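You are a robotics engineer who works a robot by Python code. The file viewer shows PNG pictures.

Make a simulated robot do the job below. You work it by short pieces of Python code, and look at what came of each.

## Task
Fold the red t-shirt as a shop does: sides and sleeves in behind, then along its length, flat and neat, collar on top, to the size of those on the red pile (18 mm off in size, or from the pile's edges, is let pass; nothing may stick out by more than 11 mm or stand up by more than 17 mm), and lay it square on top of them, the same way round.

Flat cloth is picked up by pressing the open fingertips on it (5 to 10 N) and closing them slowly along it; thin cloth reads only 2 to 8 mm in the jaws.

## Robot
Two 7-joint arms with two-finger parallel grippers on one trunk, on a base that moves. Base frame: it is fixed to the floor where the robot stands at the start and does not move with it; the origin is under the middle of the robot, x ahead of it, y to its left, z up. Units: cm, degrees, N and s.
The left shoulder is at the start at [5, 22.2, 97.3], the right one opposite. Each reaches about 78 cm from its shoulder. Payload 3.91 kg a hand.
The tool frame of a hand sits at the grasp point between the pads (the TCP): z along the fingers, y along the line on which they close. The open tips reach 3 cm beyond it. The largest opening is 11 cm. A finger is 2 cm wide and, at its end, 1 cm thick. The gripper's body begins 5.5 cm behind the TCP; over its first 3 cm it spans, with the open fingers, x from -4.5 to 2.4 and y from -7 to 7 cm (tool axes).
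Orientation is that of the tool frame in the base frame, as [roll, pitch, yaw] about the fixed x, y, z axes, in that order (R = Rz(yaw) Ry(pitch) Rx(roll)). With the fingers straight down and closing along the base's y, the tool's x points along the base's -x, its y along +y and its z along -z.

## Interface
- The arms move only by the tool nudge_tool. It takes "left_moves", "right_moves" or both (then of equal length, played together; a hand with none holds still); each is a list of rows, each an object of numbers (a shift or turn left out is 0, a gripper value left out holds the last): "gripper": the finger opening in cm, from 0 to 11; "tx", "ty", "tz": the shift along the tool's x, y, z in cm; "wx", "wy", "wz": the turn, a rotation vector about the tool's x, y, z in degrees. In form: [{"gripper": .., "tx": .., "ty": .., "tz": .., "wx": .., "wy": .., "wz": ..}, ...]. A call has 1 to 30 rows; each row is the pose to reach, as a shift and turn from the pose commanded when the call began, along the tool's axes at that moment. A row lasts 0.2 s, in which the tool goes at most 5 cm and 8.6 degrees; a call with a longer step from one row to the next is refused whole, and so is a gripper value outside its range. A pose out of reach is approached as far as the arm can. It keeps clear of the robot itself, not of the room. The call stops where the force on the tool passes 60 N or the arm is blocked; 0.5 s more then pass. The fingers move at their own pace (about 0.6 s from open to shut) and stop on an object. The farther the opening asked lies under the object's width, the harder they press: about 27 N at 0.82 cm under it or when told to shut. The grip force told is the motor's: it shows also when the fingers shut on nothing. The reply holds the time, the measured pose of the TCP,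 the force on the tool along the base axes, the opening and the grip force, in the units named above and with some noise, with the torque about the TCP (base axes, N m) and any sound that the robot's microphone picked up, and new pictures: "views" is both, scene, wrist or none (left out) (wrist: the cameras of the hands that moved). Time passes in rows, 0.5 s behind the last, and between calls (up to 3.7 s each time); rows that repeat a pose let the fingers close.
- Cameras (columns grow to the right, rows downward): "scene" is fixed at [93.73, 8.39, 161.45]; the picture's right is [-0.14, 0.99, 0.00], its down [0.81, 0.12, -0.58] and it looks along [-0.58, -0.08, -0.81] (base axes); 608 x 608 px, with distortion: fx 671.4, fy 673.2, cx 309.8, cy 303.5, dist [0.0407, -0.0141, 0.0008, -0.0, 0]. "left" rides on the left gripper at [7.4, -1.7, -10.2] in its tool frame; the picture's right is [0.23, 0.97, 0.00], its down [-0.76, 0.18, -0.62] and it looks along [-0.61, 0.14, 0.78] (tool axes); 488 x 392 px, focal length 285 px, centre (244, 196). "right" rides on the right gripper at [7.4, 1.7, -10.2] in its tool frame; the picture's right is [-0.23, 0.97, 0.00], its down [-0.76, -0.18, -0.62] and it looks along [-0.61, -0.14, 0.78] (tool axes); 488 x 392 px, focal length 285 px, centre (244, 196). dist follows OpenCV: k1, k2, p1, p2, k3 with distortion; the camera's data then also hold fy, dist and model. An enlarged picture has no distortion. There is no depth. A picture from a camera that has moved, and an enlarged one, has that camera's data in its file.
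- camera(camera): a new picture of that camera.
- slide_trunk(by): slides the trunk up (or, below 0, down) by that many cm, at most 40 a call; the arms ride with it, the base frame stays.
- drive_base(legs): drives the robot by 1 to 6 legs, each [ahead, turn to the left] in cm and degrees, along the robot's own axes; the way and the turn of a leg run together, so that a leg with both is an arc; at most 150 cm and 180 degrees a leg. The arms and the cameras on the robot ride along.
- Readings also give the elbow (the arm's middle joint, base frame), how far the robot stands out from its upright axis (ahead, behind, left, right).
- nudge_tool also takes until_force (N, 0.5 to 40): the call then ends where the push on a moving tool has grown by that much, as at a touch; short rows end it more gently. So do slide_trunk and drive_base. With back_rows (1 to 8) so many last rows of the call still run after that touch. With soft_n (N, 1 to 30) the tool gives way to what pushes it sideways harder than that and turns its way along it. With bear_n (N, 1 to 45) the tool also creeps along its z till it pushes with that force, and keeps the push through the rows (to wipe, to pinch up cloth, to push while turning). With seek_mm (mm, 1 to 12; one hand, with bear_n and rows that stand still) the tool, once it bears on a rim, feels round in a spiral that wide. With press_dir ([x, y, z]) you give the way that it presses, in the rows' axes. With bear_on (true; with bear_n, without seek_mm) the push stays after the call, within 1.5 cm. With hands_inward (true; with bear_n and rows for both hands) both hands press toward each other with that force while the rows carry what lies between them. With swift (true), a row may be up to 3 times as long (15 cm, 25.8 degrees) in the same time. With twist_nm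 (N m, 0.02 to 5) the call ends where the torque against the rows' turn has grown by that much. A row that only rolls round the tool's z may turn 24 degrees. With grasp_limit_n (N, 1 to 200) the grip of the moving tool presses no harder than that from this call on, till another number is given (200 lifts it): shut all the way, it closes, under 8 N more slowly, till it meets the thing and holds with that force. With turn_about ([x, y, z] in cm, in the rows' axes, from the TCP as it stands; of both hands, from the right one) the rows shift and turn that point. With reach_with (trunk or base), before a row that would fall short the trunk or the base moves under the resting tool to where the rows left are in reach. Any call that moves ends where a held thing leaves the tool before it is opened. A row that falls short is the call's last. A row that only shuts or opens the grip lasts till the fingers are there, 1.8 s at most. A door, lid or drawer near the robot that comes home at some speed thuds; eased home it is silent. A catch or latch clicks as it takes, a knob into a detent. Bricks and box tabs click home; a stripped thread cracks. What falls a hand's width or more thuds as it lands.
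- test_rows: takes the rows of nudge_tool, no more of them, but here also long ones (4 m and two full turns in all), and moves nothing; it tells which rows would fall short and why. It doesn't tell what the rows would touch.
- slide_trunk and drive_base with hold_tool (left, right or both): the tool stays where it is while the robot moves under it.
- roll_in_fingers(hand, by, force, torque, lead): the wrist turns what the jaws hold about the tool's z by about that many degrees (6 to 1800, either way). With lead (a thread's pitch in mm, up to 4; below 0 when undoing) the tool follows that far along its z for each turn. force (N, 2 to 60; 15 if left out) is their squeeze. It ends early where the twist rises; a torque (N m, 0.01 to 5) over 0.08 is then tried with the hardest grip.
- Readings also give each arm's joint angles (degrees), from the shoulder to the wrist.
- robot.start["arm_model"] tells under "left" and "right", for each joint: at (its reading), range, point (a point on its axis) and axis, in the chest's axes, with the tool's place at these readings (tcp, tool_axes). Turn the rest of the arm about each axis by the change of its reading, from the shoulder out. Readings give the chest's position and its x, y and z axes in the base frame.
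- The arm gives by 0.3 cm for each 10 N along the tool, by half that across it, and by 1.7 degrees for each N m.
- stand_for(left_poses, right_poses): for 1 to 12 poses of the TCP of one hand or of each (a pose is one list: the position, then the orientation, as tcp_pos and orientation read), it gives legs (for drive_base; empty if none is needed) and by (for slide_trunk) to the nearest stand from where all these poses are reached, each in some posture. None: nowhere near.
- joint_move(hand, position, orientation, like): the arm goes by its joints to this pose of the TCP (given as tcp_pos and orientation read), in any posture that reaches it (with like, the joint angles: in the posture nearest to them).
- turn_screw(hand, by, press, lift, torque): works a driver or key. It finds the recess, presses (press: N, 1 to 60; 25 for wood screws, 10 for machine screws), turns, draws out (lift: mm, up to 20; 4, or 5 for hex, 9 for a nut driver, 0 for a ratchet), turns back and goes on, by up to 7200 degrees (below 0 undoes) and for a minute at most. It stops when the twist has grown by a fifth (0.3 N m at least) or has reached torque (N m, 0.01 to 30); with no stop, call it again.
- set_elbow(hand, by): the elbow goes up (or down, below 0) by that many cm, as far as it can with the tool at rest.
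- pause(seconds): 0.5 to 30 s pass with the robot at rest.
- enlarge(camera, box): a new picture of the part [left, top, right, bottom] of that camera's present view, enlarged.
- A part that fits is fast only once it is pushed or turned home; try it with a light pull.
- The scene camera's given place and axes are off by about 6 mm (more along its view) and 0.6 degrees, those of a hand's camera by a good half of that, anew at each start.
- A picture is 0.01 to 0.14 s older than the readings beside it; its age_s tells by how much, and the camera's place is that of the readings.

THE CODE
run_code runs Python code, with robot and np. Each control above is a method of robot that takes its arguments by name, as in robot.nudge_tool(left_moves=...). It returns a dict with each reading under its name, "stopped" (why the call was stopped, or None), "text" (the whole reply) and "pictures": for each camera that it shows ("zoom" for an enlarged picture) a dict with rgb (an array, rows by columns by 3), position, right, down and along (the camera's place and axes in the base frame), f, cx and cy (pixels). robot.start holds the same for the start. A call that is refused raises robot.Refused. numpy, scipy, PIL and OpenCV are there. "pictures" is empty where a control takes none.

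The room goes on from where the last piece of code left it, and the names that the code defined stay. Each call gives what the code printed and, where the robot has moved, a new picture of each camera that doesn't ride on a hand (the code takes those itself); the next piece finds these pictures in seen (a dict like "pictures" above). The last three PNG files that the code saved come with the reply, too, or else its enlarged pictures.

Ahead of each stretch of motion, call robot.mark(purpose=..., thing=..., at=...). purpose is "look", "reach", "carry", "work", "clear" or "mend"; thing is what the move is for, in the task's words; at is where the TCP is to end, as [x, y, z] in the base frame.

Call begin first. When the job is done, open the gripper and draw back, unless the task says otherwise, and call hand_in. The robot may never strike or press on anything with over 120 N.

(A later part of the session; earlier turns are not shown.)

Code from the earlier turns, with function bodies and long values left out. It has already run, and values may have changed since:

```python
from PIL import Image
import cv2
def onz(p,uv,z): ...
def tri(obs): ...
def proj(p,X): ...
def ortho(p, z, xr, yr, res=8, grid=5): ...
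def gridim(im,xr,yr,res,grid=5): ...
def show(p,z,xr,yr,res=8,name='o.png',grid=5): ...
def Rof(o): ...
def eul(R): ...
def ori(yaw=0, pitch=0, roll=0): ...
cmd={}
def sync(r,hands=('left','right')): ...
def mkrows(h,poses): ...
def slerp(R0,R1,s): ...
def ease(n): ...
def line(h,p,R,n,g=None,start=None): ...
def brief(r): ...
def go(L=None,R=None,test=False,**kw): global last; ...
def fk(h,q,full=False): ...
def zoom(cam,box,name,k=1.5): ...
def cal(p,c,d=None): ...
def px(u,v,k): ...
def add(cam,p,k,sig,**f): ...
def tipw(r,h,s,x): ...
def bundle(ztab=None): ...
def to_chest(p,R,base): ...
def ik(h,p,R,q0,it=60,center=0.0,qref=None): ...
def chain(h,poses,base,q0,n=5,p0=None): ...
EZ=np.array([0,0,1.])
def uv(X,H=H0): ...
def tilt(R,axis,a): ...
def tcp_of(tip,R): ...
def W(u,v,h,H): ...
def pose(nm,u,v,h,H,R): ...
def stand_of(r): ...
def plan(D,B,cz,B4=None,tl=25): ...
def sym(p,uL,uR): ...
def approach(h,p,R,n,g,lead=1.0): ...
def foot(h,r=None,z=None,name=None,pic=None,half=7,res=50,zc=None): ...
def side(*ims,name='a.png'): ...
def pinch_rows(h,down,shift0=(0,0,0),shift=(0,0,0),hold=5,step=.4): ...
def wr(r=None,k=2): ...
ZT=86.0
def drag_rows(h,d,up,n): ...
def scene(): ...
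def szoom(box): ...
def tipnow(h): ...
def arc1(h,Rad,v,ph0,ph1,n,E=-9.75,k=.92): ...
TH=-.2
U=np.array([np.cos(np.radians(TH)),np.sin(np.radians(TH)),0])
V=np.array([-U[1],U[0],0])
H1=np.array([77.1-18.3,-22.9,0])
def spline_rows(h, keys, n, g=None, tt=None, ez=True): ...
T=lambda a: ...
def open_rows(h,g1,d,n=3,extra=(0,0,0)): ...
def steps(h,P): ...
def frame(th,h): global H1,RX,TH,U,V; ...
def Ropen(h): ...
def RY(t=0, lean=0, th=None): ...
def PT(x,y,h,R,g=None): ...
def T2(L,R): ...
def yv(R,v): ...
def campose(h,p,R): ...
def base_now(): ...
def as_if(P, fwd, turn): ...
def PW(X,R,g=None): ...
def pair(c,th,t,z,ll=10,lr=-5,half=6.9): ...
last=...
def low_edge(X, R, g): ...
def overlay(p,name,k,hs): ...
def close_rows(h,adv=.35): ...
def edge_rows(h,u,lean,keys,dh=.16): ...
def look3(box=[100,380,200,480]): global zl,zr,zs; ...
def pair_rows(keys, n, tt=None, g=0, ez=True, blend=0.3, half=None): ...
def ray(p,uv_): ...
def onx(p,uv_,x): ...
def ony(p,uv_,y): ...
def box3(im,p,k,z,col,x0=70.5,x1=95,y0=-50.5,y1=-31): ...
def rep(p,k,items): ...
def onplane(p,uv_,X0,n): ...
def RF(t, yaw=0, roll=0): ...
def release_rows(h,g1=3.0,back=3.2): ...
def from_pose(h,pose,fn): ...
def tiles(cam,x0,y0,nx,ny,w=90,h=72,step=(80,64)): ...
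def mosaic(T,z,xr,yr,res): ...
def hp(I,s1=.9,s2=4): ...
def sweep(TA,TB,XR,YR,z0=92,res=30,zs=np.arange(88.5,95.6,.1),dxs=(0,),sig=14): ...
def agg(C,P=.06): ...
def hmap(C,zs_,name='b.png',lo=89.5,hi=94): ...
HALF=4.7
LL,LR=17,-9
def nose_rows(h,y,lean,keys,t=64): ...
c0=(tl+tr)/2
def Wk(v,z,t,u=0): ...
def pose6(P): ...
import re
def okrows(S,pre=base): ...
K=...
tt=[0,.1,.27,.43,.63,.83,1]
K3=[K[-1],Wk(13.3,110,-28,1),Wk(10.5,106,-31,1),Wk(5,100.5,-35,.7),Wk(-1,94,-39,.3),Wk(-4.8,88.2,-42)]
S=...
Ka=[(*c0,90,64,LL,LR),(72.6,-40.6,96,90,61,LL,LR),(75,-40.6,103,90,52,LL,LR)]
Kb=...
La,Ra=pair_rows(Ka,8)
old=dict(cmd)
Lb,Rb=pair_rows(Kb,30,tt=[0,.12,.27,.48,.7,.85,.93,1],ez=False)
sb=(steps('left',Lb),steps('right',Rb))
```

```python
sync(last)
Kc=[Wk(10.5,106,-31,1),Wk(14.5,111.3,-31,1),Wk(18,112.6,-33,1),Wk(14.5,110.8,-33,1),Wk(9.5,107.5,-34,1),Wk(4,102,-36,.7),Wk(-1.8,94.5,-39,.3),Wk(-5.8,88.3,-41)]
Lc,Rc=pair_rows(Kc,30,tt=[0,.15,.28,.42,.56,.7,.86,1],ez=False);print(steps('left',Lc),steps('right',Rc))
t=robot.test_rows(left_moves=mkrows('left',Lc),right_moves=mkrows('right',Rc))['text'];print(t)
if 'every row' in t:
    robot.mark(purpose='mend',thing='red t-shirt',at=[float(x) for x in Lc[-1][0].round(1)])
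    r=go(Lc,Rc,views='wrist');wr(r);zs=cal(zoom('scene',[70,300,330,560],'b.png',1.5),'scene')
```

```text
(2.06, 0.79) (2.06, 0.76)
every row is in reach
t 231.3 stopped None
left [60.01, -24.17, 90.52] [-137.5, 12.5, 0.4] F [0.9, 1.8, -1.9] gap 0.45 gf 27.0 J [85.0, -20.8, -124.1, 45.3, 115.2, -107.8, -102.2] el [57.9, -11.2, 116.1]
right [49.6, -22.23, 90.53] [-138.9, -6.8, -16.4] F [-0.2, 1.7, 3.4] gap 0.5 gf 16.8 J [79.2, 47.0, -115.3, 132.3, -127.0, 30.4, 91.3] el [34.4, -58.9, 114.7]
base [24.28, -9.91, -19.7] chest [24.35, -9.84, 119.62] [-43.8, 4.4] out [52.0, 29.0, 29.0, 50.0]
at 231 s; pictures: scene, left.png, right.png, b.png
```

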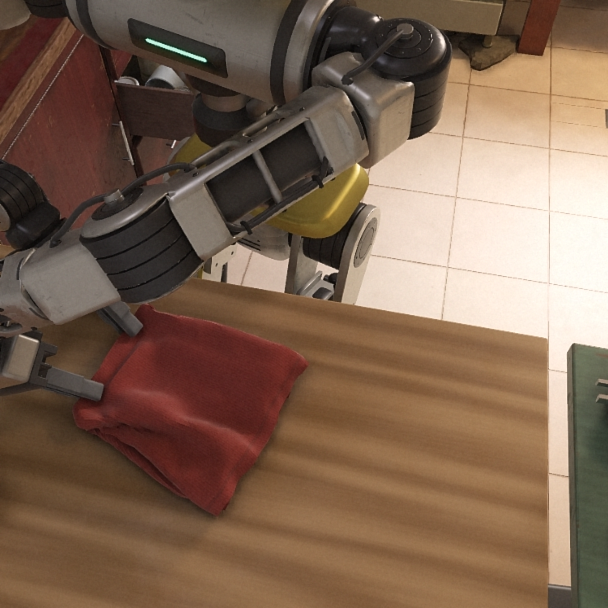

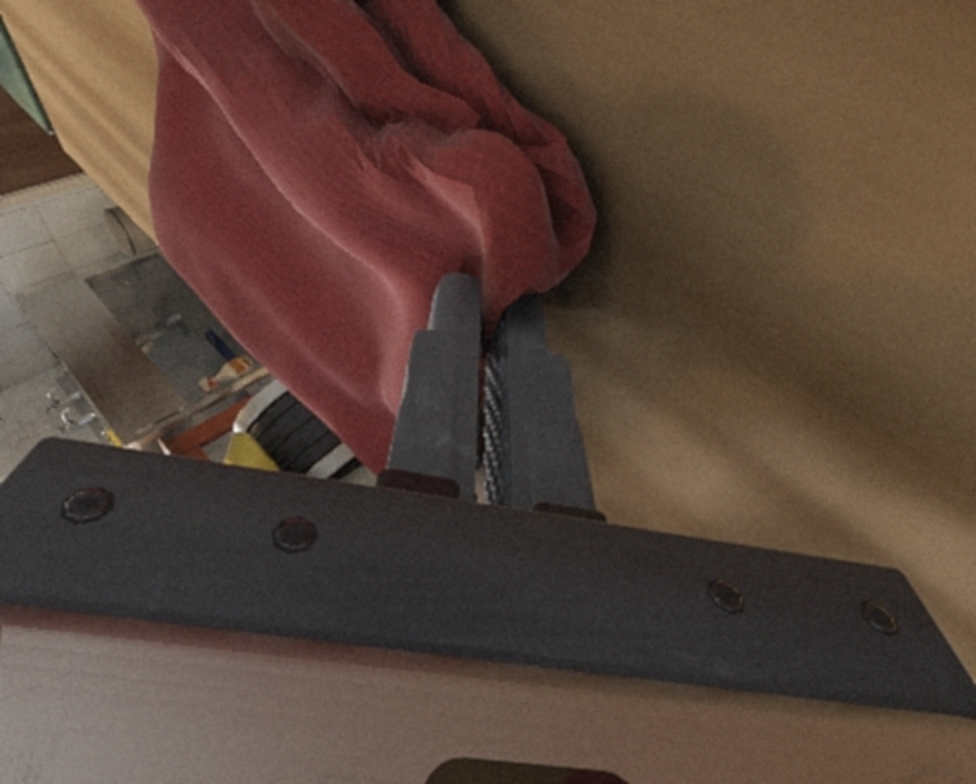

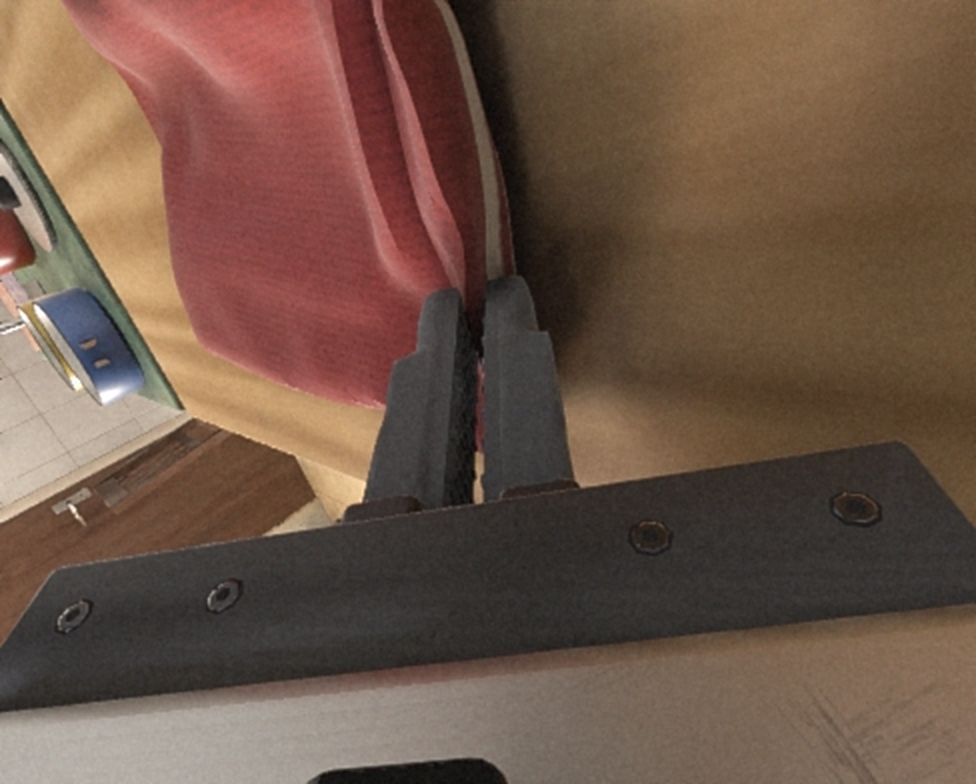

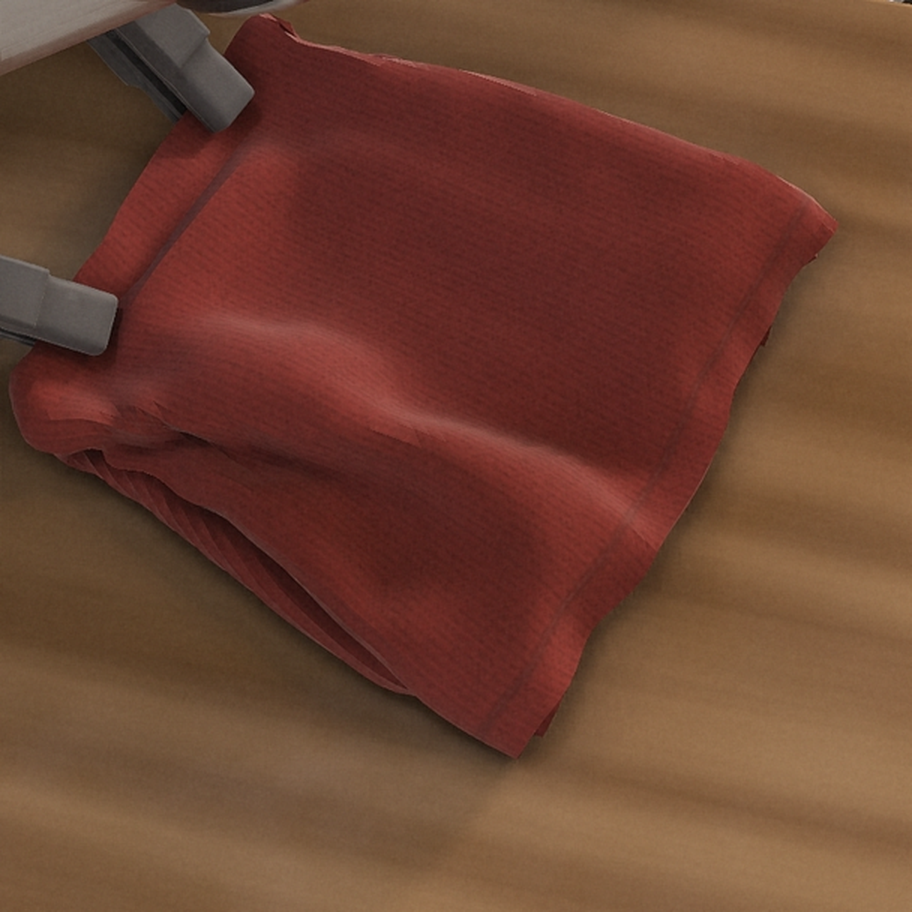

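```python
def mapuv(p,h=1.2,ur=(-16,18),vr=(-28,24),res=18,name='a.png',gain=1.25):
    us=np.arange(ur[1],ur[0],-1/res);vs=np.arange(vr[1],vr[0],-1/res);Uu,Vv=np.meshgrid(us,vs,indexing='ij')
    P=H1+Uu[...,None]*U+Vv[...,None]*V+EZ*(ZT+h);q,d=proj(p,P);q[d<=0]=-1
    I=cv2.remap(p['rgb'],q[...,0].astype(np.float32),q[...,1].astype(np.float32),cv2.INTER_CUBIC)
    im=gridim(np.clip(I*gain,0,255).astype(np.uint8),ur,vr,res,5)
    if name: im.save(name)
    return im
mapuv(zs,1.2,(-14,18),(-12,22),26);
```

```text
at 231 s; pictures: a.png
```

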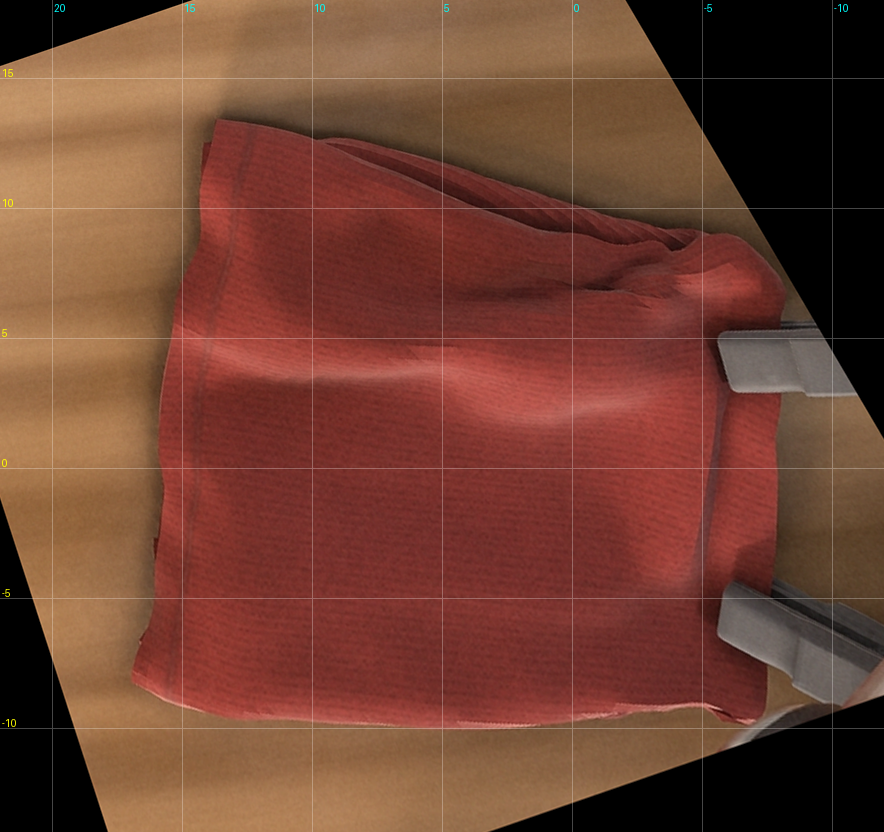

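```python
sc=cal(seen['scene'],'scene')
for nm,q,z in [('cab foot',(163,222),0),('cab foot2',(150,250),0),('cab foot3',(160,205),0),('wheel',(368,240),8),('leg',(340,295),5)]:
    print(nm,onz(sc,q,z).round(0))
for z in (20,40,60): print('drawer corner',z,onz(sc,(200,95),z).round(0),onz(sc,(200,140),z).round(0),onz(sc,(135,137),z).round(0))
Image.fromarray(robot.start['pictures']['scene']['rgb']).resize((912,912)).save('a.png')
sync(last)
def okif(S,turn,fwd=0):
    L_=as_if([p[0] for p in S],fwd,turn);R_=as_if([p[1] for p in S],fwd,turn)
    t=robot.test_rows(left_moves=mkrows('left',L_),right_moves=mkrows('right',R_))['text']
    if 'every row' in t: return 'ok'
    return ' | '.join(m[0]+' '+m[1]+' '+m[2][:75] for m in re.findall(r'(left|right) hand would fall short: row ([\d, ]+) \(row \d+: ([^)]*\)?[^)]*)',t))
def hp2(ul,vl,ur,vr,h,t,th=None,ll=8,lr=-8): return PW(W(ul,vl,h,H1),RY(t,ll,th)),PW(W(ur,vr,h,H1),RY(t,lr,th))
for turn in (10,15,20):
    for t in (20,30): print(turn,t,okif([hp2(10,5,-6,7,8,-10),hp2(11.3,13,-6.3,15.5,1,t)],turn))
for turn in (-20,-25,-30):
    for t in (-15,-30): print(turn,t,okif([hp2(8,-18,-8,-18,10,-10),hp2(8,-30,-8,-30,1.5,t)],turn))
```

```text
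cab foot [-44. -58.   0.]
cab foot2 [-32. -59.   0.]
cab foot3 [-51. -61.   0.]
wheel [-39.   8.   8.]
leg [-20.   2.   5.]
drawer corner 20 [-83. -53.  20.] [-62. -48.  20.] [-60. -68.  20.]
drawer corner 40 [-58. -44.  40.] [-40. -40.  40.] [-38. -57.  40.]
drawer corner 60 [-33. -35.  60.] [-18. -32.  60.] [-16. -46.  60.]
10 20 right 2 joint 2 at its end (1 is at the shoulder); short by 1.9 cm and 5.0 degrees;
10 30 right 2 joint 2 at its end (1 is at the shoulder); short by 3.7 cm and 12.0 degrees
15 20 right 2 joint 2 at its end (1 is at the shoulder); short by 0.5 cm and 1.0 degrees;
15 30 right 2 joint 2 at its end (1 is at the shoulder); short by 2.4 cm and 7.0 degrees;
20 20 ok
20 30 right 2 joint 2, 6 at its end (1 is at the shoulder); short by 0.9 cm and 3.0 degre
-20 -15 left 2 joint 2 at its end (1 is at the shoulder); short by 2.2 cm and 1.0 degrees;
-20 -30 left 2 joint 2 at its end (1 is at the shoulder); short by 5.9 cm and 7.0 degrees;
-25 -15 ok
-25 -30 left 2 joint 2 at its end (1 is at the shoulder); short by 4.2 cm and 5.0 degrees;
-30 -15 ok
-30 -30 left 2 the arm is stretched; short by 2.6 cm and 3.0 degrees; no clear posture rea
at 231 s; pictures: scene, a.png
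```

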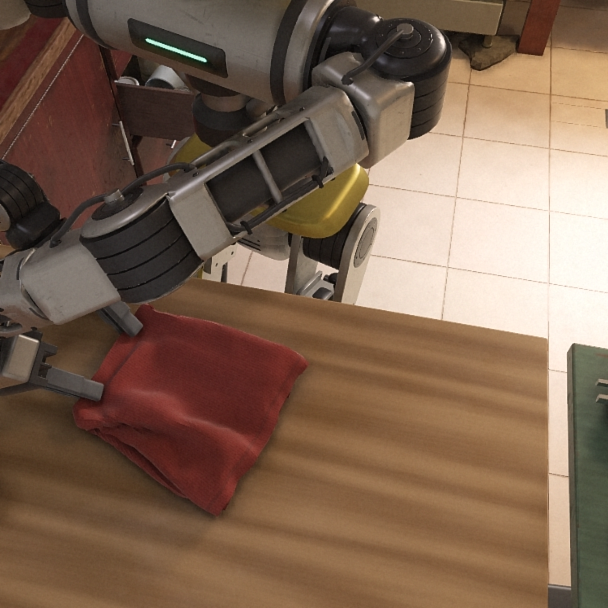

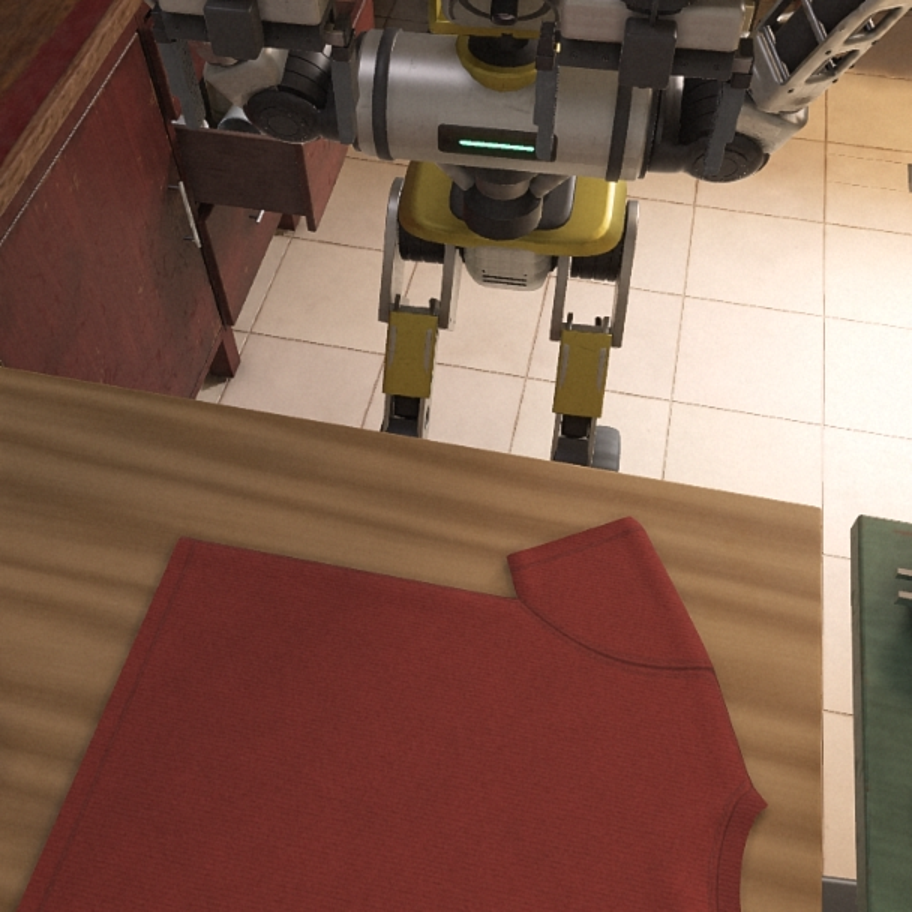

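```python
sync(last)
TG={'left':(W(10.8,13.4,3.0,H1),RY(14,6,TH-7)),'right':(W(-6.4,15.3,2.8,H1),RY(0,-6,TH-5))}
out={}
for h in ('left','right'):
    p,R=cmd[h];A=[(p,R,1.8),(p+R.apply([0,0,-.4]),R,3.0)]
    t0=tipnow(h);t1,R1=TG[h];u0,v0=uv(t0,H1);u1,v1=uv(t1,H1)
    B=from_pose(h,A[-1],lambda:spline_rows(h,[(W(u0,v0-.9,4.6,H1),slerp(R,R1,.12)),(W((u0+u1)/2,2,7.2,H1),slerp(R,R1,.55)),(W(u1,v1-1.5,5.6,H1),slerp(R,R1,.95)),(t1,R1)],15,g=3.4,tt=[.18,.5,.82,1]))
    out[h]=A+B;print(steps(h,out[h]))
t=robot.test_rows(left_moves=mkrows('left',out['left']),right_moves=mkrows('right',out['right']))['text'];print(t)
if 'every row' in t:
    robot.mark(purpose='mend',thing='red t-shirt',at=[float(x) for x in out['left'][-1][0].round(1)])
    r=go(out['left'],out['right']);look3([150,330,350,530])
```

```text
(3.56, 7.24)
(3.93, 5.22)
right hand would fall short: row 17 (row 17: the arm would meet the robot's body; short by 0.9 cm and 0.0 degrees; no clear posture reaches the last pose from here; it does with the tool turned by [7.0, -13.0, 1.0] degrees about the base axes; with reach_with the robot looks for a place from which the rows are in reach)
at 231 s; pictures: scene
```

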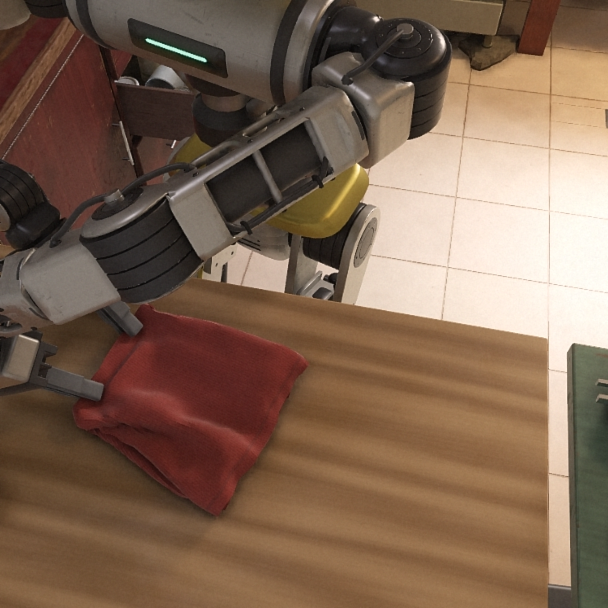

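```python
def plan_hem(TG):
    out={}
    for h in ('left','right'):
        p,R=cmd[h];A=[(p,R,1.8),(p+R.apply([0,0,-.4]),R,3.0)]
        t0=tipnow(h);t1,R1=TG[h];u0,v0=uv(t0,H1);u1,v1=uv(t1,H1)
        B=from_pose(h,A[-1],lambda:spline_rows(h,[(W(u0,v0-.9,4.6,H1),slerp(R,R1,.12)),(W((u0+u1)/2,2,7.2,H1),slerp(R,R1,.55)),(W(u1,v1-1.5,5.6,H1),slerp(R,R1,.95)),(t1,R1)],15,g=3.4,tt=[.18,.5,.82,1]))
        out[h]=A+B
    return out
for ln,tl_ in [(0,0),(5,0),(5,4),(10,4),(0,-4)]:
    TG['right']=(W(-6.4,15.3,2.8,H1),RY(tl_,ln,TH-5));o_=plan_hem(TG)
    ex={h:[(o_[h][-1][0]-EZ*2.2,o_[h][-1][1],3.4)] for h in o_}
    print(ln,tl_,robot.test_rows(left_moves=mkrows('left',o_['left']+ex['left']),right_moves=mkrows('right',o_['right']+ex['right']))['text'][:150])
```

```text
0 0 every row is in reach
5 0 every row is in reach
5 4 right hand would fall short: row 15, 16, 17, 18 (row 15: joint 2 at its end (1 is at the shoulder); short by 0.4 cm and 0.0 degrees; no clear posture 
10 4 right hand would fall short: row 16, 17, 18 (row 16: joint 2 at its end (1 is at the shoulder); short by 1.1 cm and 1.0 degrees; no clear posture reac
0 -4 every row is in reach
at 231 s; pictures: scene
```

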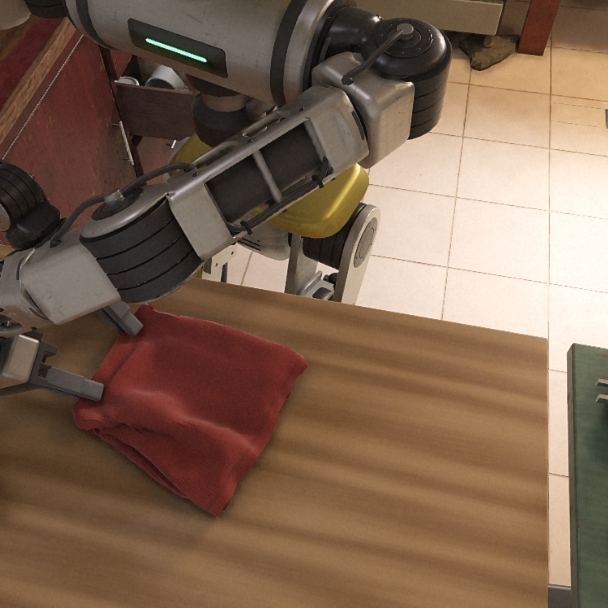

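```python
TG={'left':(W(10.8,13.4,3.0,H1),RY(12,3,TH-7)),'right':(W(-6.4,15.3,2.8,H1),RY(0,0,TH-5))}
out=plan_hem(TG)
robot.mark(purpose='mend',thing='red t-shirt',at=[float(x) for x in out['left'][-1][0].round(1)])
r=go(out['left'],out['right']);look3([150,330,350,530])
```

```text
t 240.1 stopped None
left [69.39, -3.92, 91.84] [167.9, 3.1, -18.2] F [1.8, 3.9, -1.1] gap 3.38 gf 0.0 J [97.5, 54.0, -117.7, 108.4, 98.1, -60.2, -128.8] el [62.2, 24.6, 121.2]
right [52.54, 0.57, 91.84] [-179.8, -0.3, -15.8] F [-2.5, -0.8, 3.3] gap 3.44 gf 0.0 J [74.6, -23.6, -97.0, 84.5, -104.3, 87.8, 105.1] el [50.1, -28.2, 112.4]
base [24.28, -9.91, -19.7] chest [24.35, -9.86, 119.63] [-43.8, 4.4] out [51.0, 29.0, 52.0, 29.0]
at 240 s; pictures: scene, a.png, c.png, b.png
```

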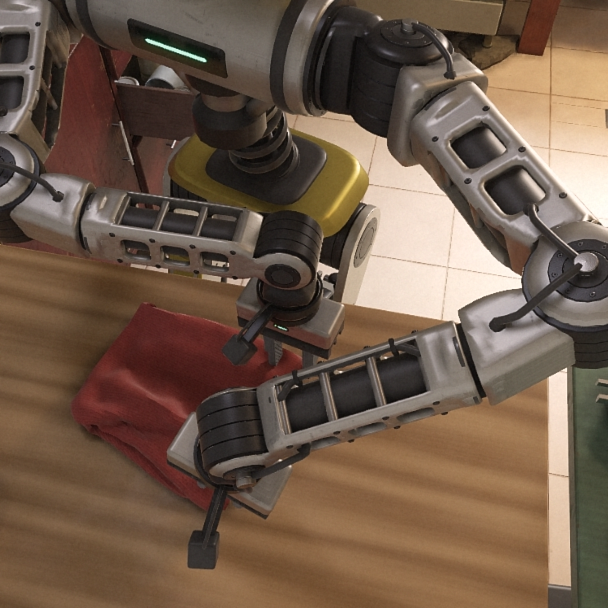

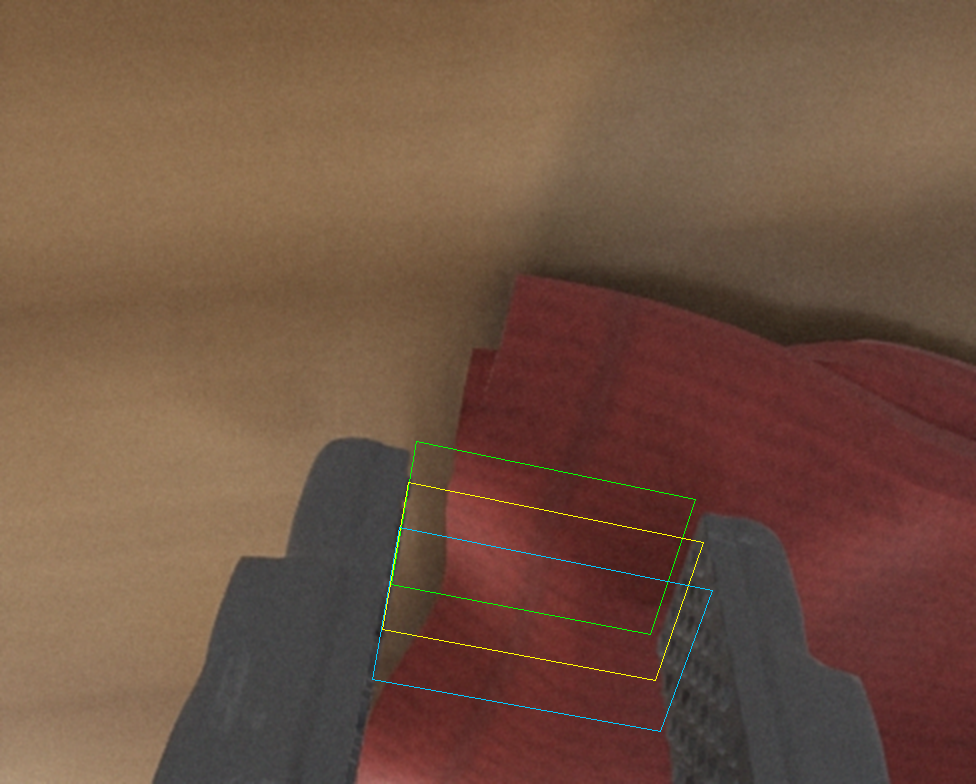

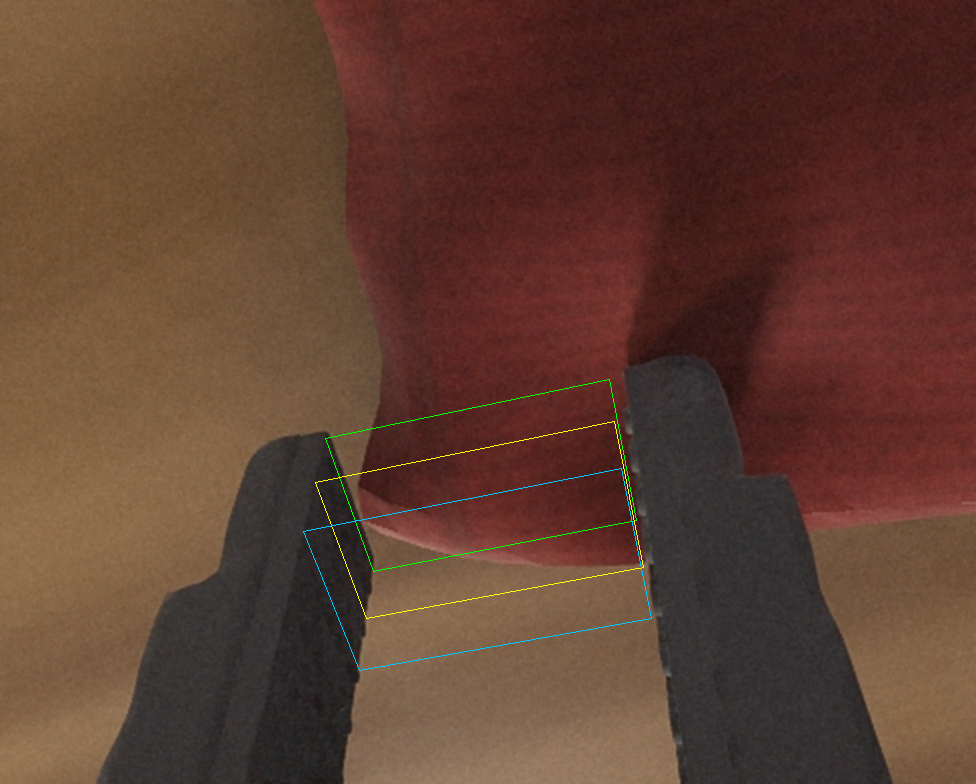

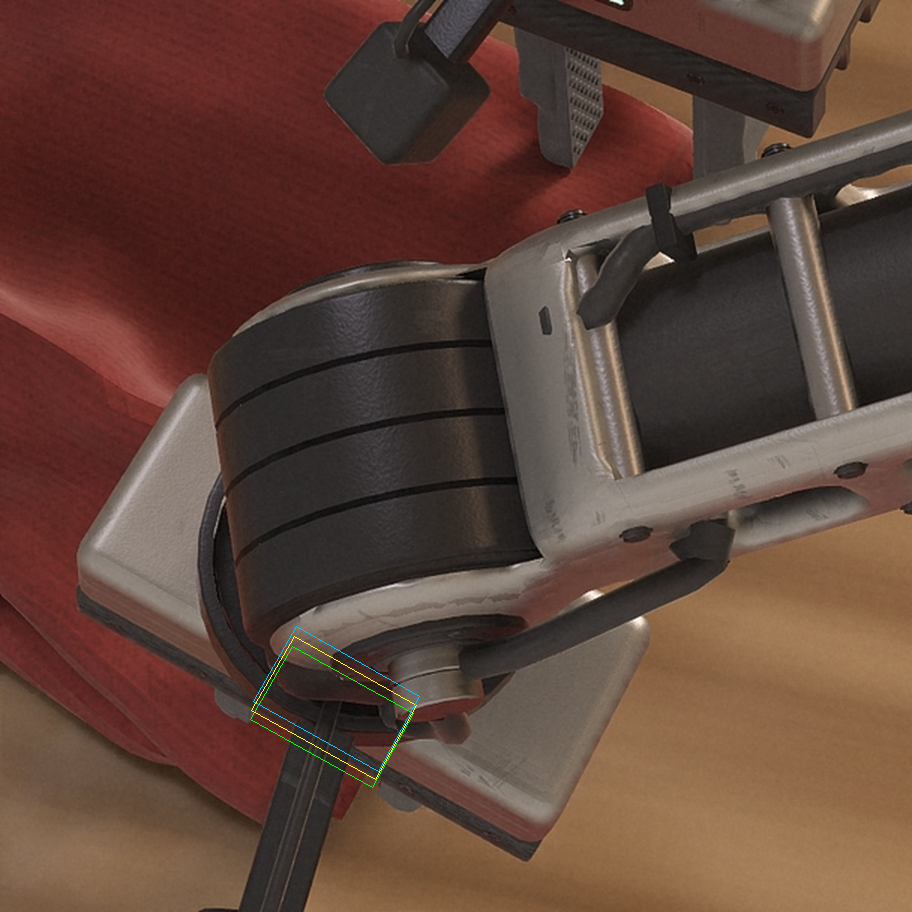

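```python
sync(last)
def hem_pinch(h,u,v,R,h0,h1,g0=3.4):
    out=[]
    for hh in (2.0,1.25,h0): out.append(PW(W(u,v,max(hh,h0),H1),R,g0))
    gs=[2.9,2.4,1.9,1.4,0,0,0]
    for i,g in enumerate(gs): out.append(PW(W(u,v,h0+(h1-h0)*min(1,(i+1)/5),H1),R,g))
    return out
A=hem_pinch('left',10.8,13.2,TG['left'][1],.8,.5);B=hem_pinch('right',-6.4,15.25,TG['right'][1],.8,.55)
robot.mark(purpose='mend',thing='red t-shirt',at=[float(x) for x in A[-1][0].round(1)])
r=go(A,B);look3([150,330,350,530])
```

```text
t 248.1 stopped None
left [69.41, -4.14, 89.56] [167.9, 3.0, -18.2] F [-0.2, 0.9, 1.3] gap 0.41 gf 5.8 J [94.3, 52.6, -118.2, 106.6, 96.2, -57.5, -128.9] el [62.6, 24.0, 120.2]
right [52.59, 0.63, 89.73] [180.0, 0.2, -15.7] F [-3.7, -1.8, 6.1] gap 0.67 gf 10.2 J [71.7, -23.7, -98.9, 82.3, -106.2, 86.5, 103.6] el [49.7, -28.0, 111.0]
base [24.28, -9.91, -19.7] chest [24.32, -9.87, 119.66] [-43.8, 4.4] out [51.0, 29.0, 52.0, 29.0]
at 249 s; pictures: scene, a.png, c.png, b.png
```

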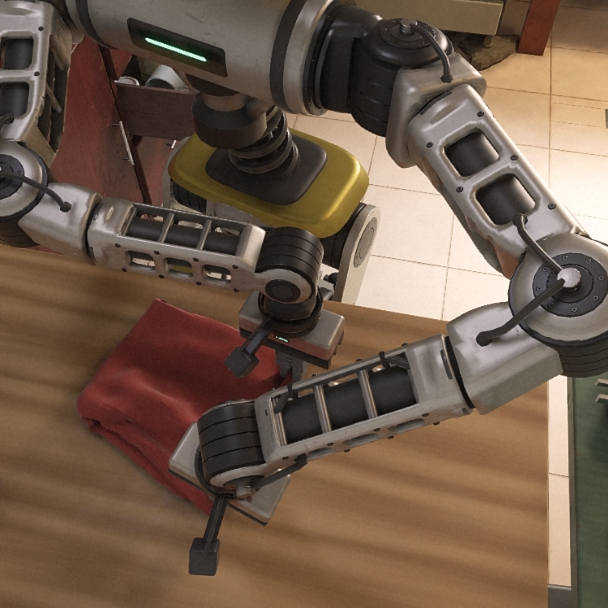

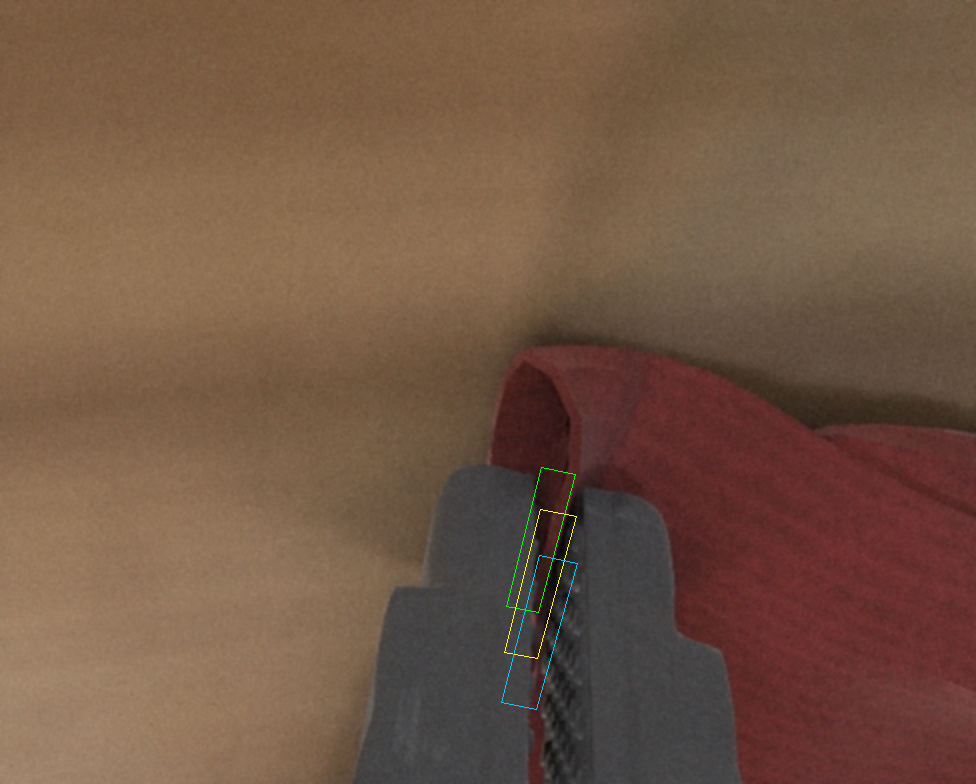

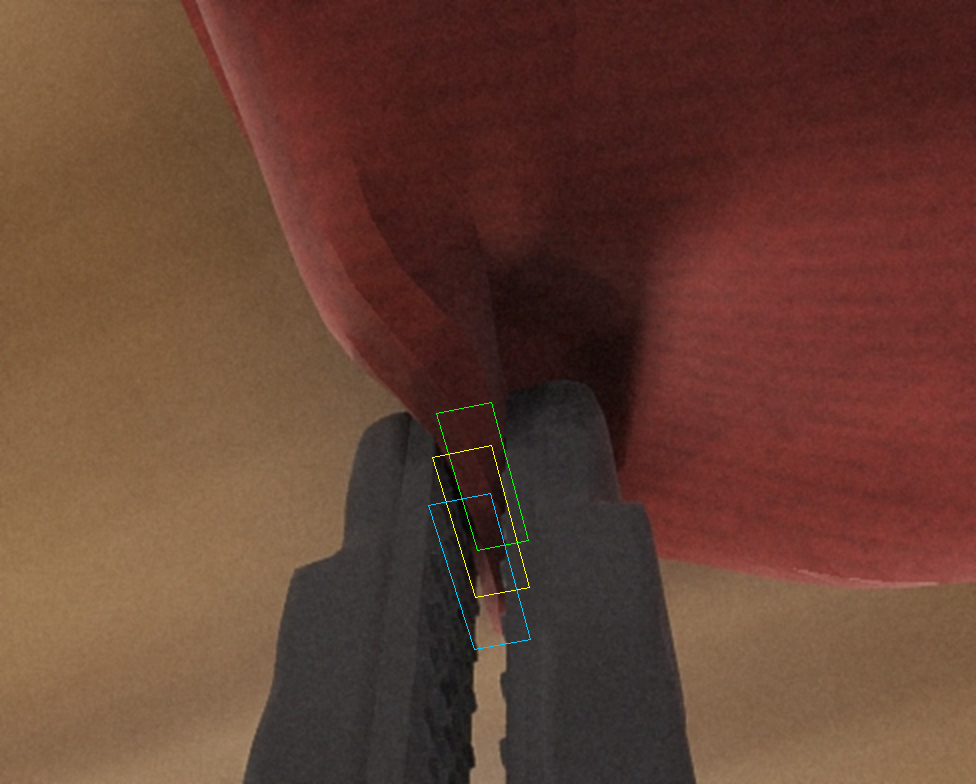

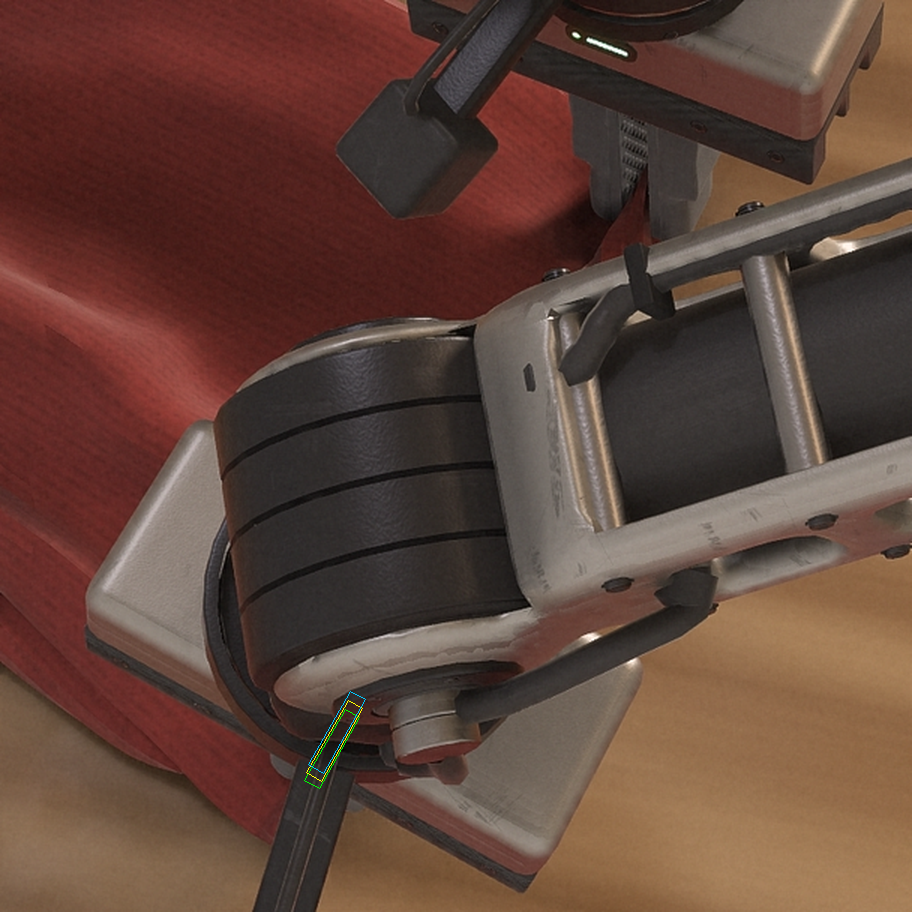

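```python
sync(last)
A=spline_rows('left',[(W(10.6,12.2,4,H1),RY(8,3,TH-6)),(W(10.2,9,9,H1),RY(0,3,TH-4))],7,g=0)
B=spline_rows('right',[(W(-6.4,14.2,4,H1),RY(-3,0,TH-5)),(W(-6.7,10.5,9,H1),RY(-8,0,TH-4))],7,g=0)
robot.mark(purpose='mend',thing='red t-shirt',at=[float(x) for x in A[-1][0].round(1)])
r=go(A,B,views='wrist');wr(r);zs=cal(zoom('scene',[130,300,370,540],'b.png',1.5),'scene')
```

```text
t 251.2 stopped None
left [67.85, -8.57, 97.87] [-180.0, 3.0, -14.9] F [0.0, 1.2, -2.6] gap 0.38 gf 4.9 J [106.4, 40.4, -115.3, 109.4, 100.2, -73.5, -110.8] el [64.4, 18.4, 125.3]
right [51.25, -4.54, 97.9] [-171.8, -0.1, -14.8] F [-2.8, 2.0, 0.7] gap 0.65 gf 8.8 J [78.3, -9.0, -87.8, 105.7, -102.9, 89.1, 108.7] el [50.6, -35.9, 113.6]
base [24.28, -9.91, -19.7] chest [24.36, -9.83, 119.42] [-43.8, 4.4] out [51.0, 29.0, 47.0, 29.0]
at 251 s; pictures: scene, left.png, right.png, b.png
```

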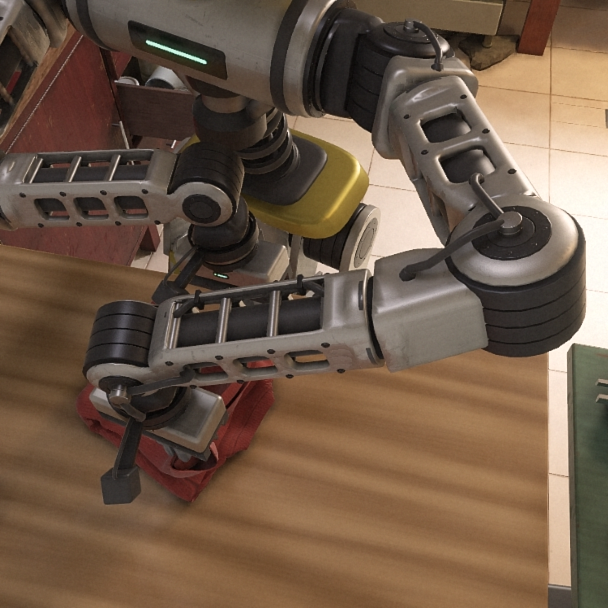

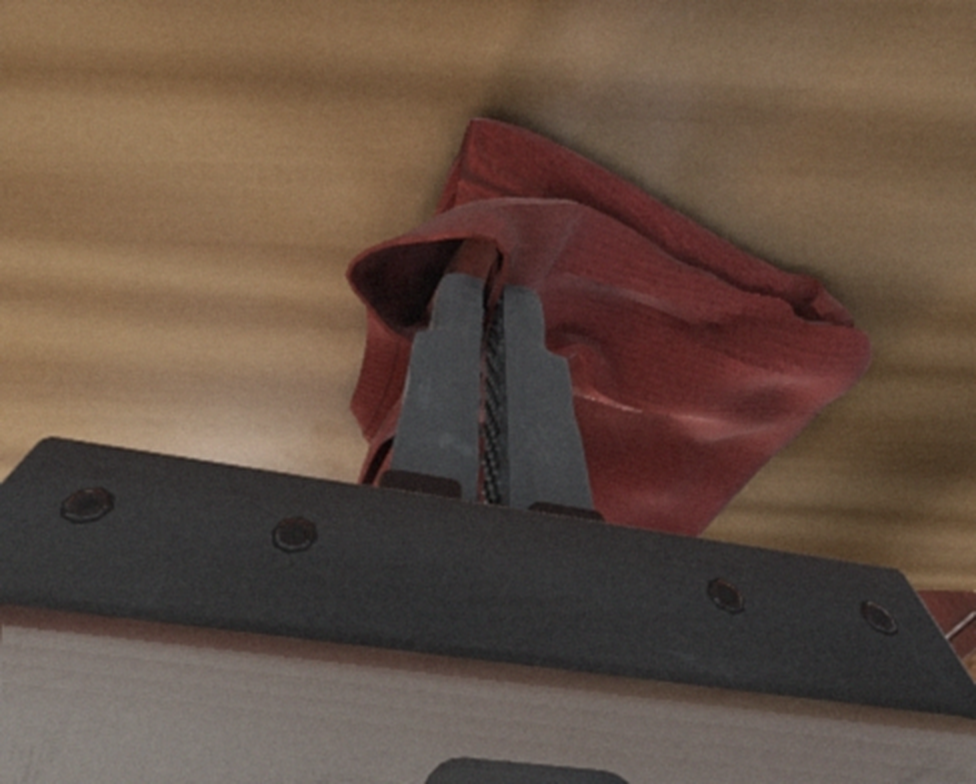

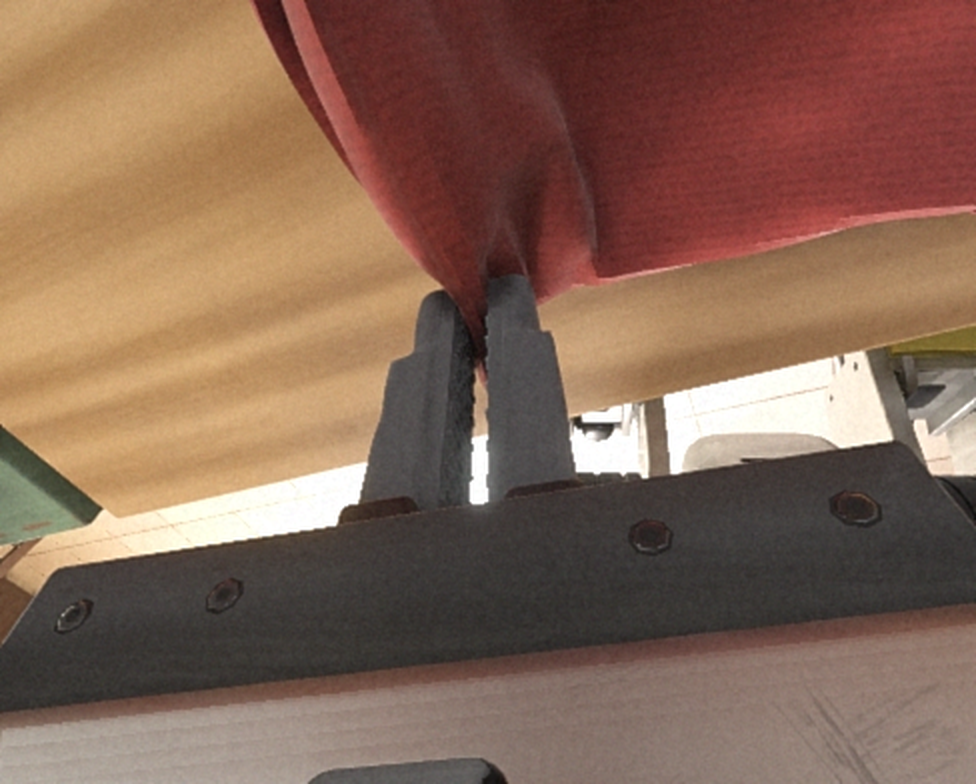

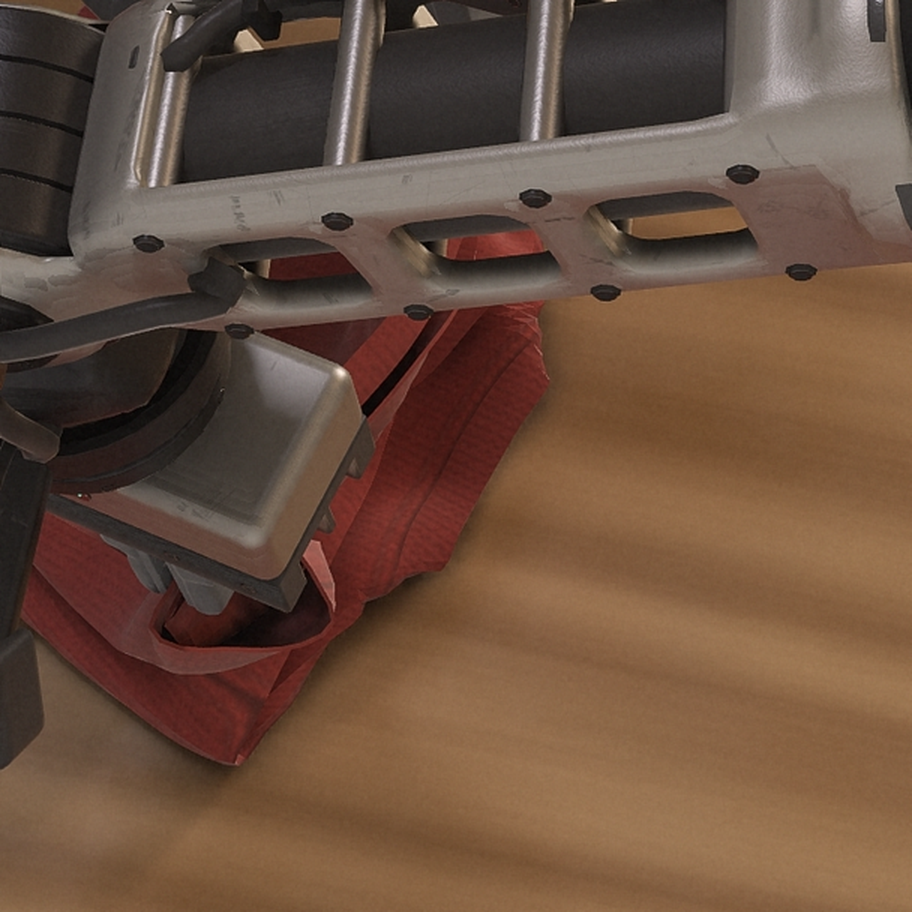

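```python
sync(last)
HG=np.linalg.norm(tipnow('left')-tipnow('right'))/2;print(HG)
def hpair(u,v,h,th,t,ll=3,lr=0,half=None):
    return pair(W(u,v,0,H1)[:2],th,t,ZT+h,ll,lr,half or HG)
def hrows(keys,n,tt=None,g=0,ez=True,half=None):
    K=[(*W(u,v,0,H1)[:2],ZT+h,th,t,ll,lr) for u,v,h,th,t,ll,lr in keys]
    return pair_rows(K,n,tt,g,ez,half=half or HG)
A,B=hrows([(1.75,9.75,9,TH-5,-4,3,0),(1.8,2,13.5,TH,-6,4,-2),(2,-7,14,TH+10,-6,5,-4)],10)
print(steps('left',A),steps('right',B));T2(A,B)
robot.mark(purpose='mend',thing='red t-shirt',at=[float(x) for x in A[-1][0].round(1)])
r=go(A,B,views='wrist');wr(r);zs=cal(zoom('scene',[90,300,330,540],'b.png',1.5),'scene')
```

```text
8.458412636187811
(2.02, 2.3) (2.47, 2.26)
    every row is in reach
t 253.8 stopped None
left [65.35, -23.31, 102.95] [-174.2, 4.8, 0.0] F [1.1, 1.0, -0.8] gap 0.38 gf 4.3 J [107.0, 10.3, -108.5, 84.5, 113.3, -82.9, -92.0] el [64.6, 3.0, 127.6]
right [47.99, -22.95, 102.98] [-174.2, -3.9, -1.2] F [-1.2, 0.4, 2.1] gap 0.65 gf 9.0 J [81.9, 27.4, -77.5, 134.5, -92.8, 95.2, 87.1] el [43.0, -52.9, 116.2]
base [24.28, -9.91, -19.7] chest [24.36, -9.87, 119.61] [-43.8, 4.4] out [53.0, 29.0, 32.0, 40.0]
at 254 s; pictures: scene, left.png, right.png, b.png
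```

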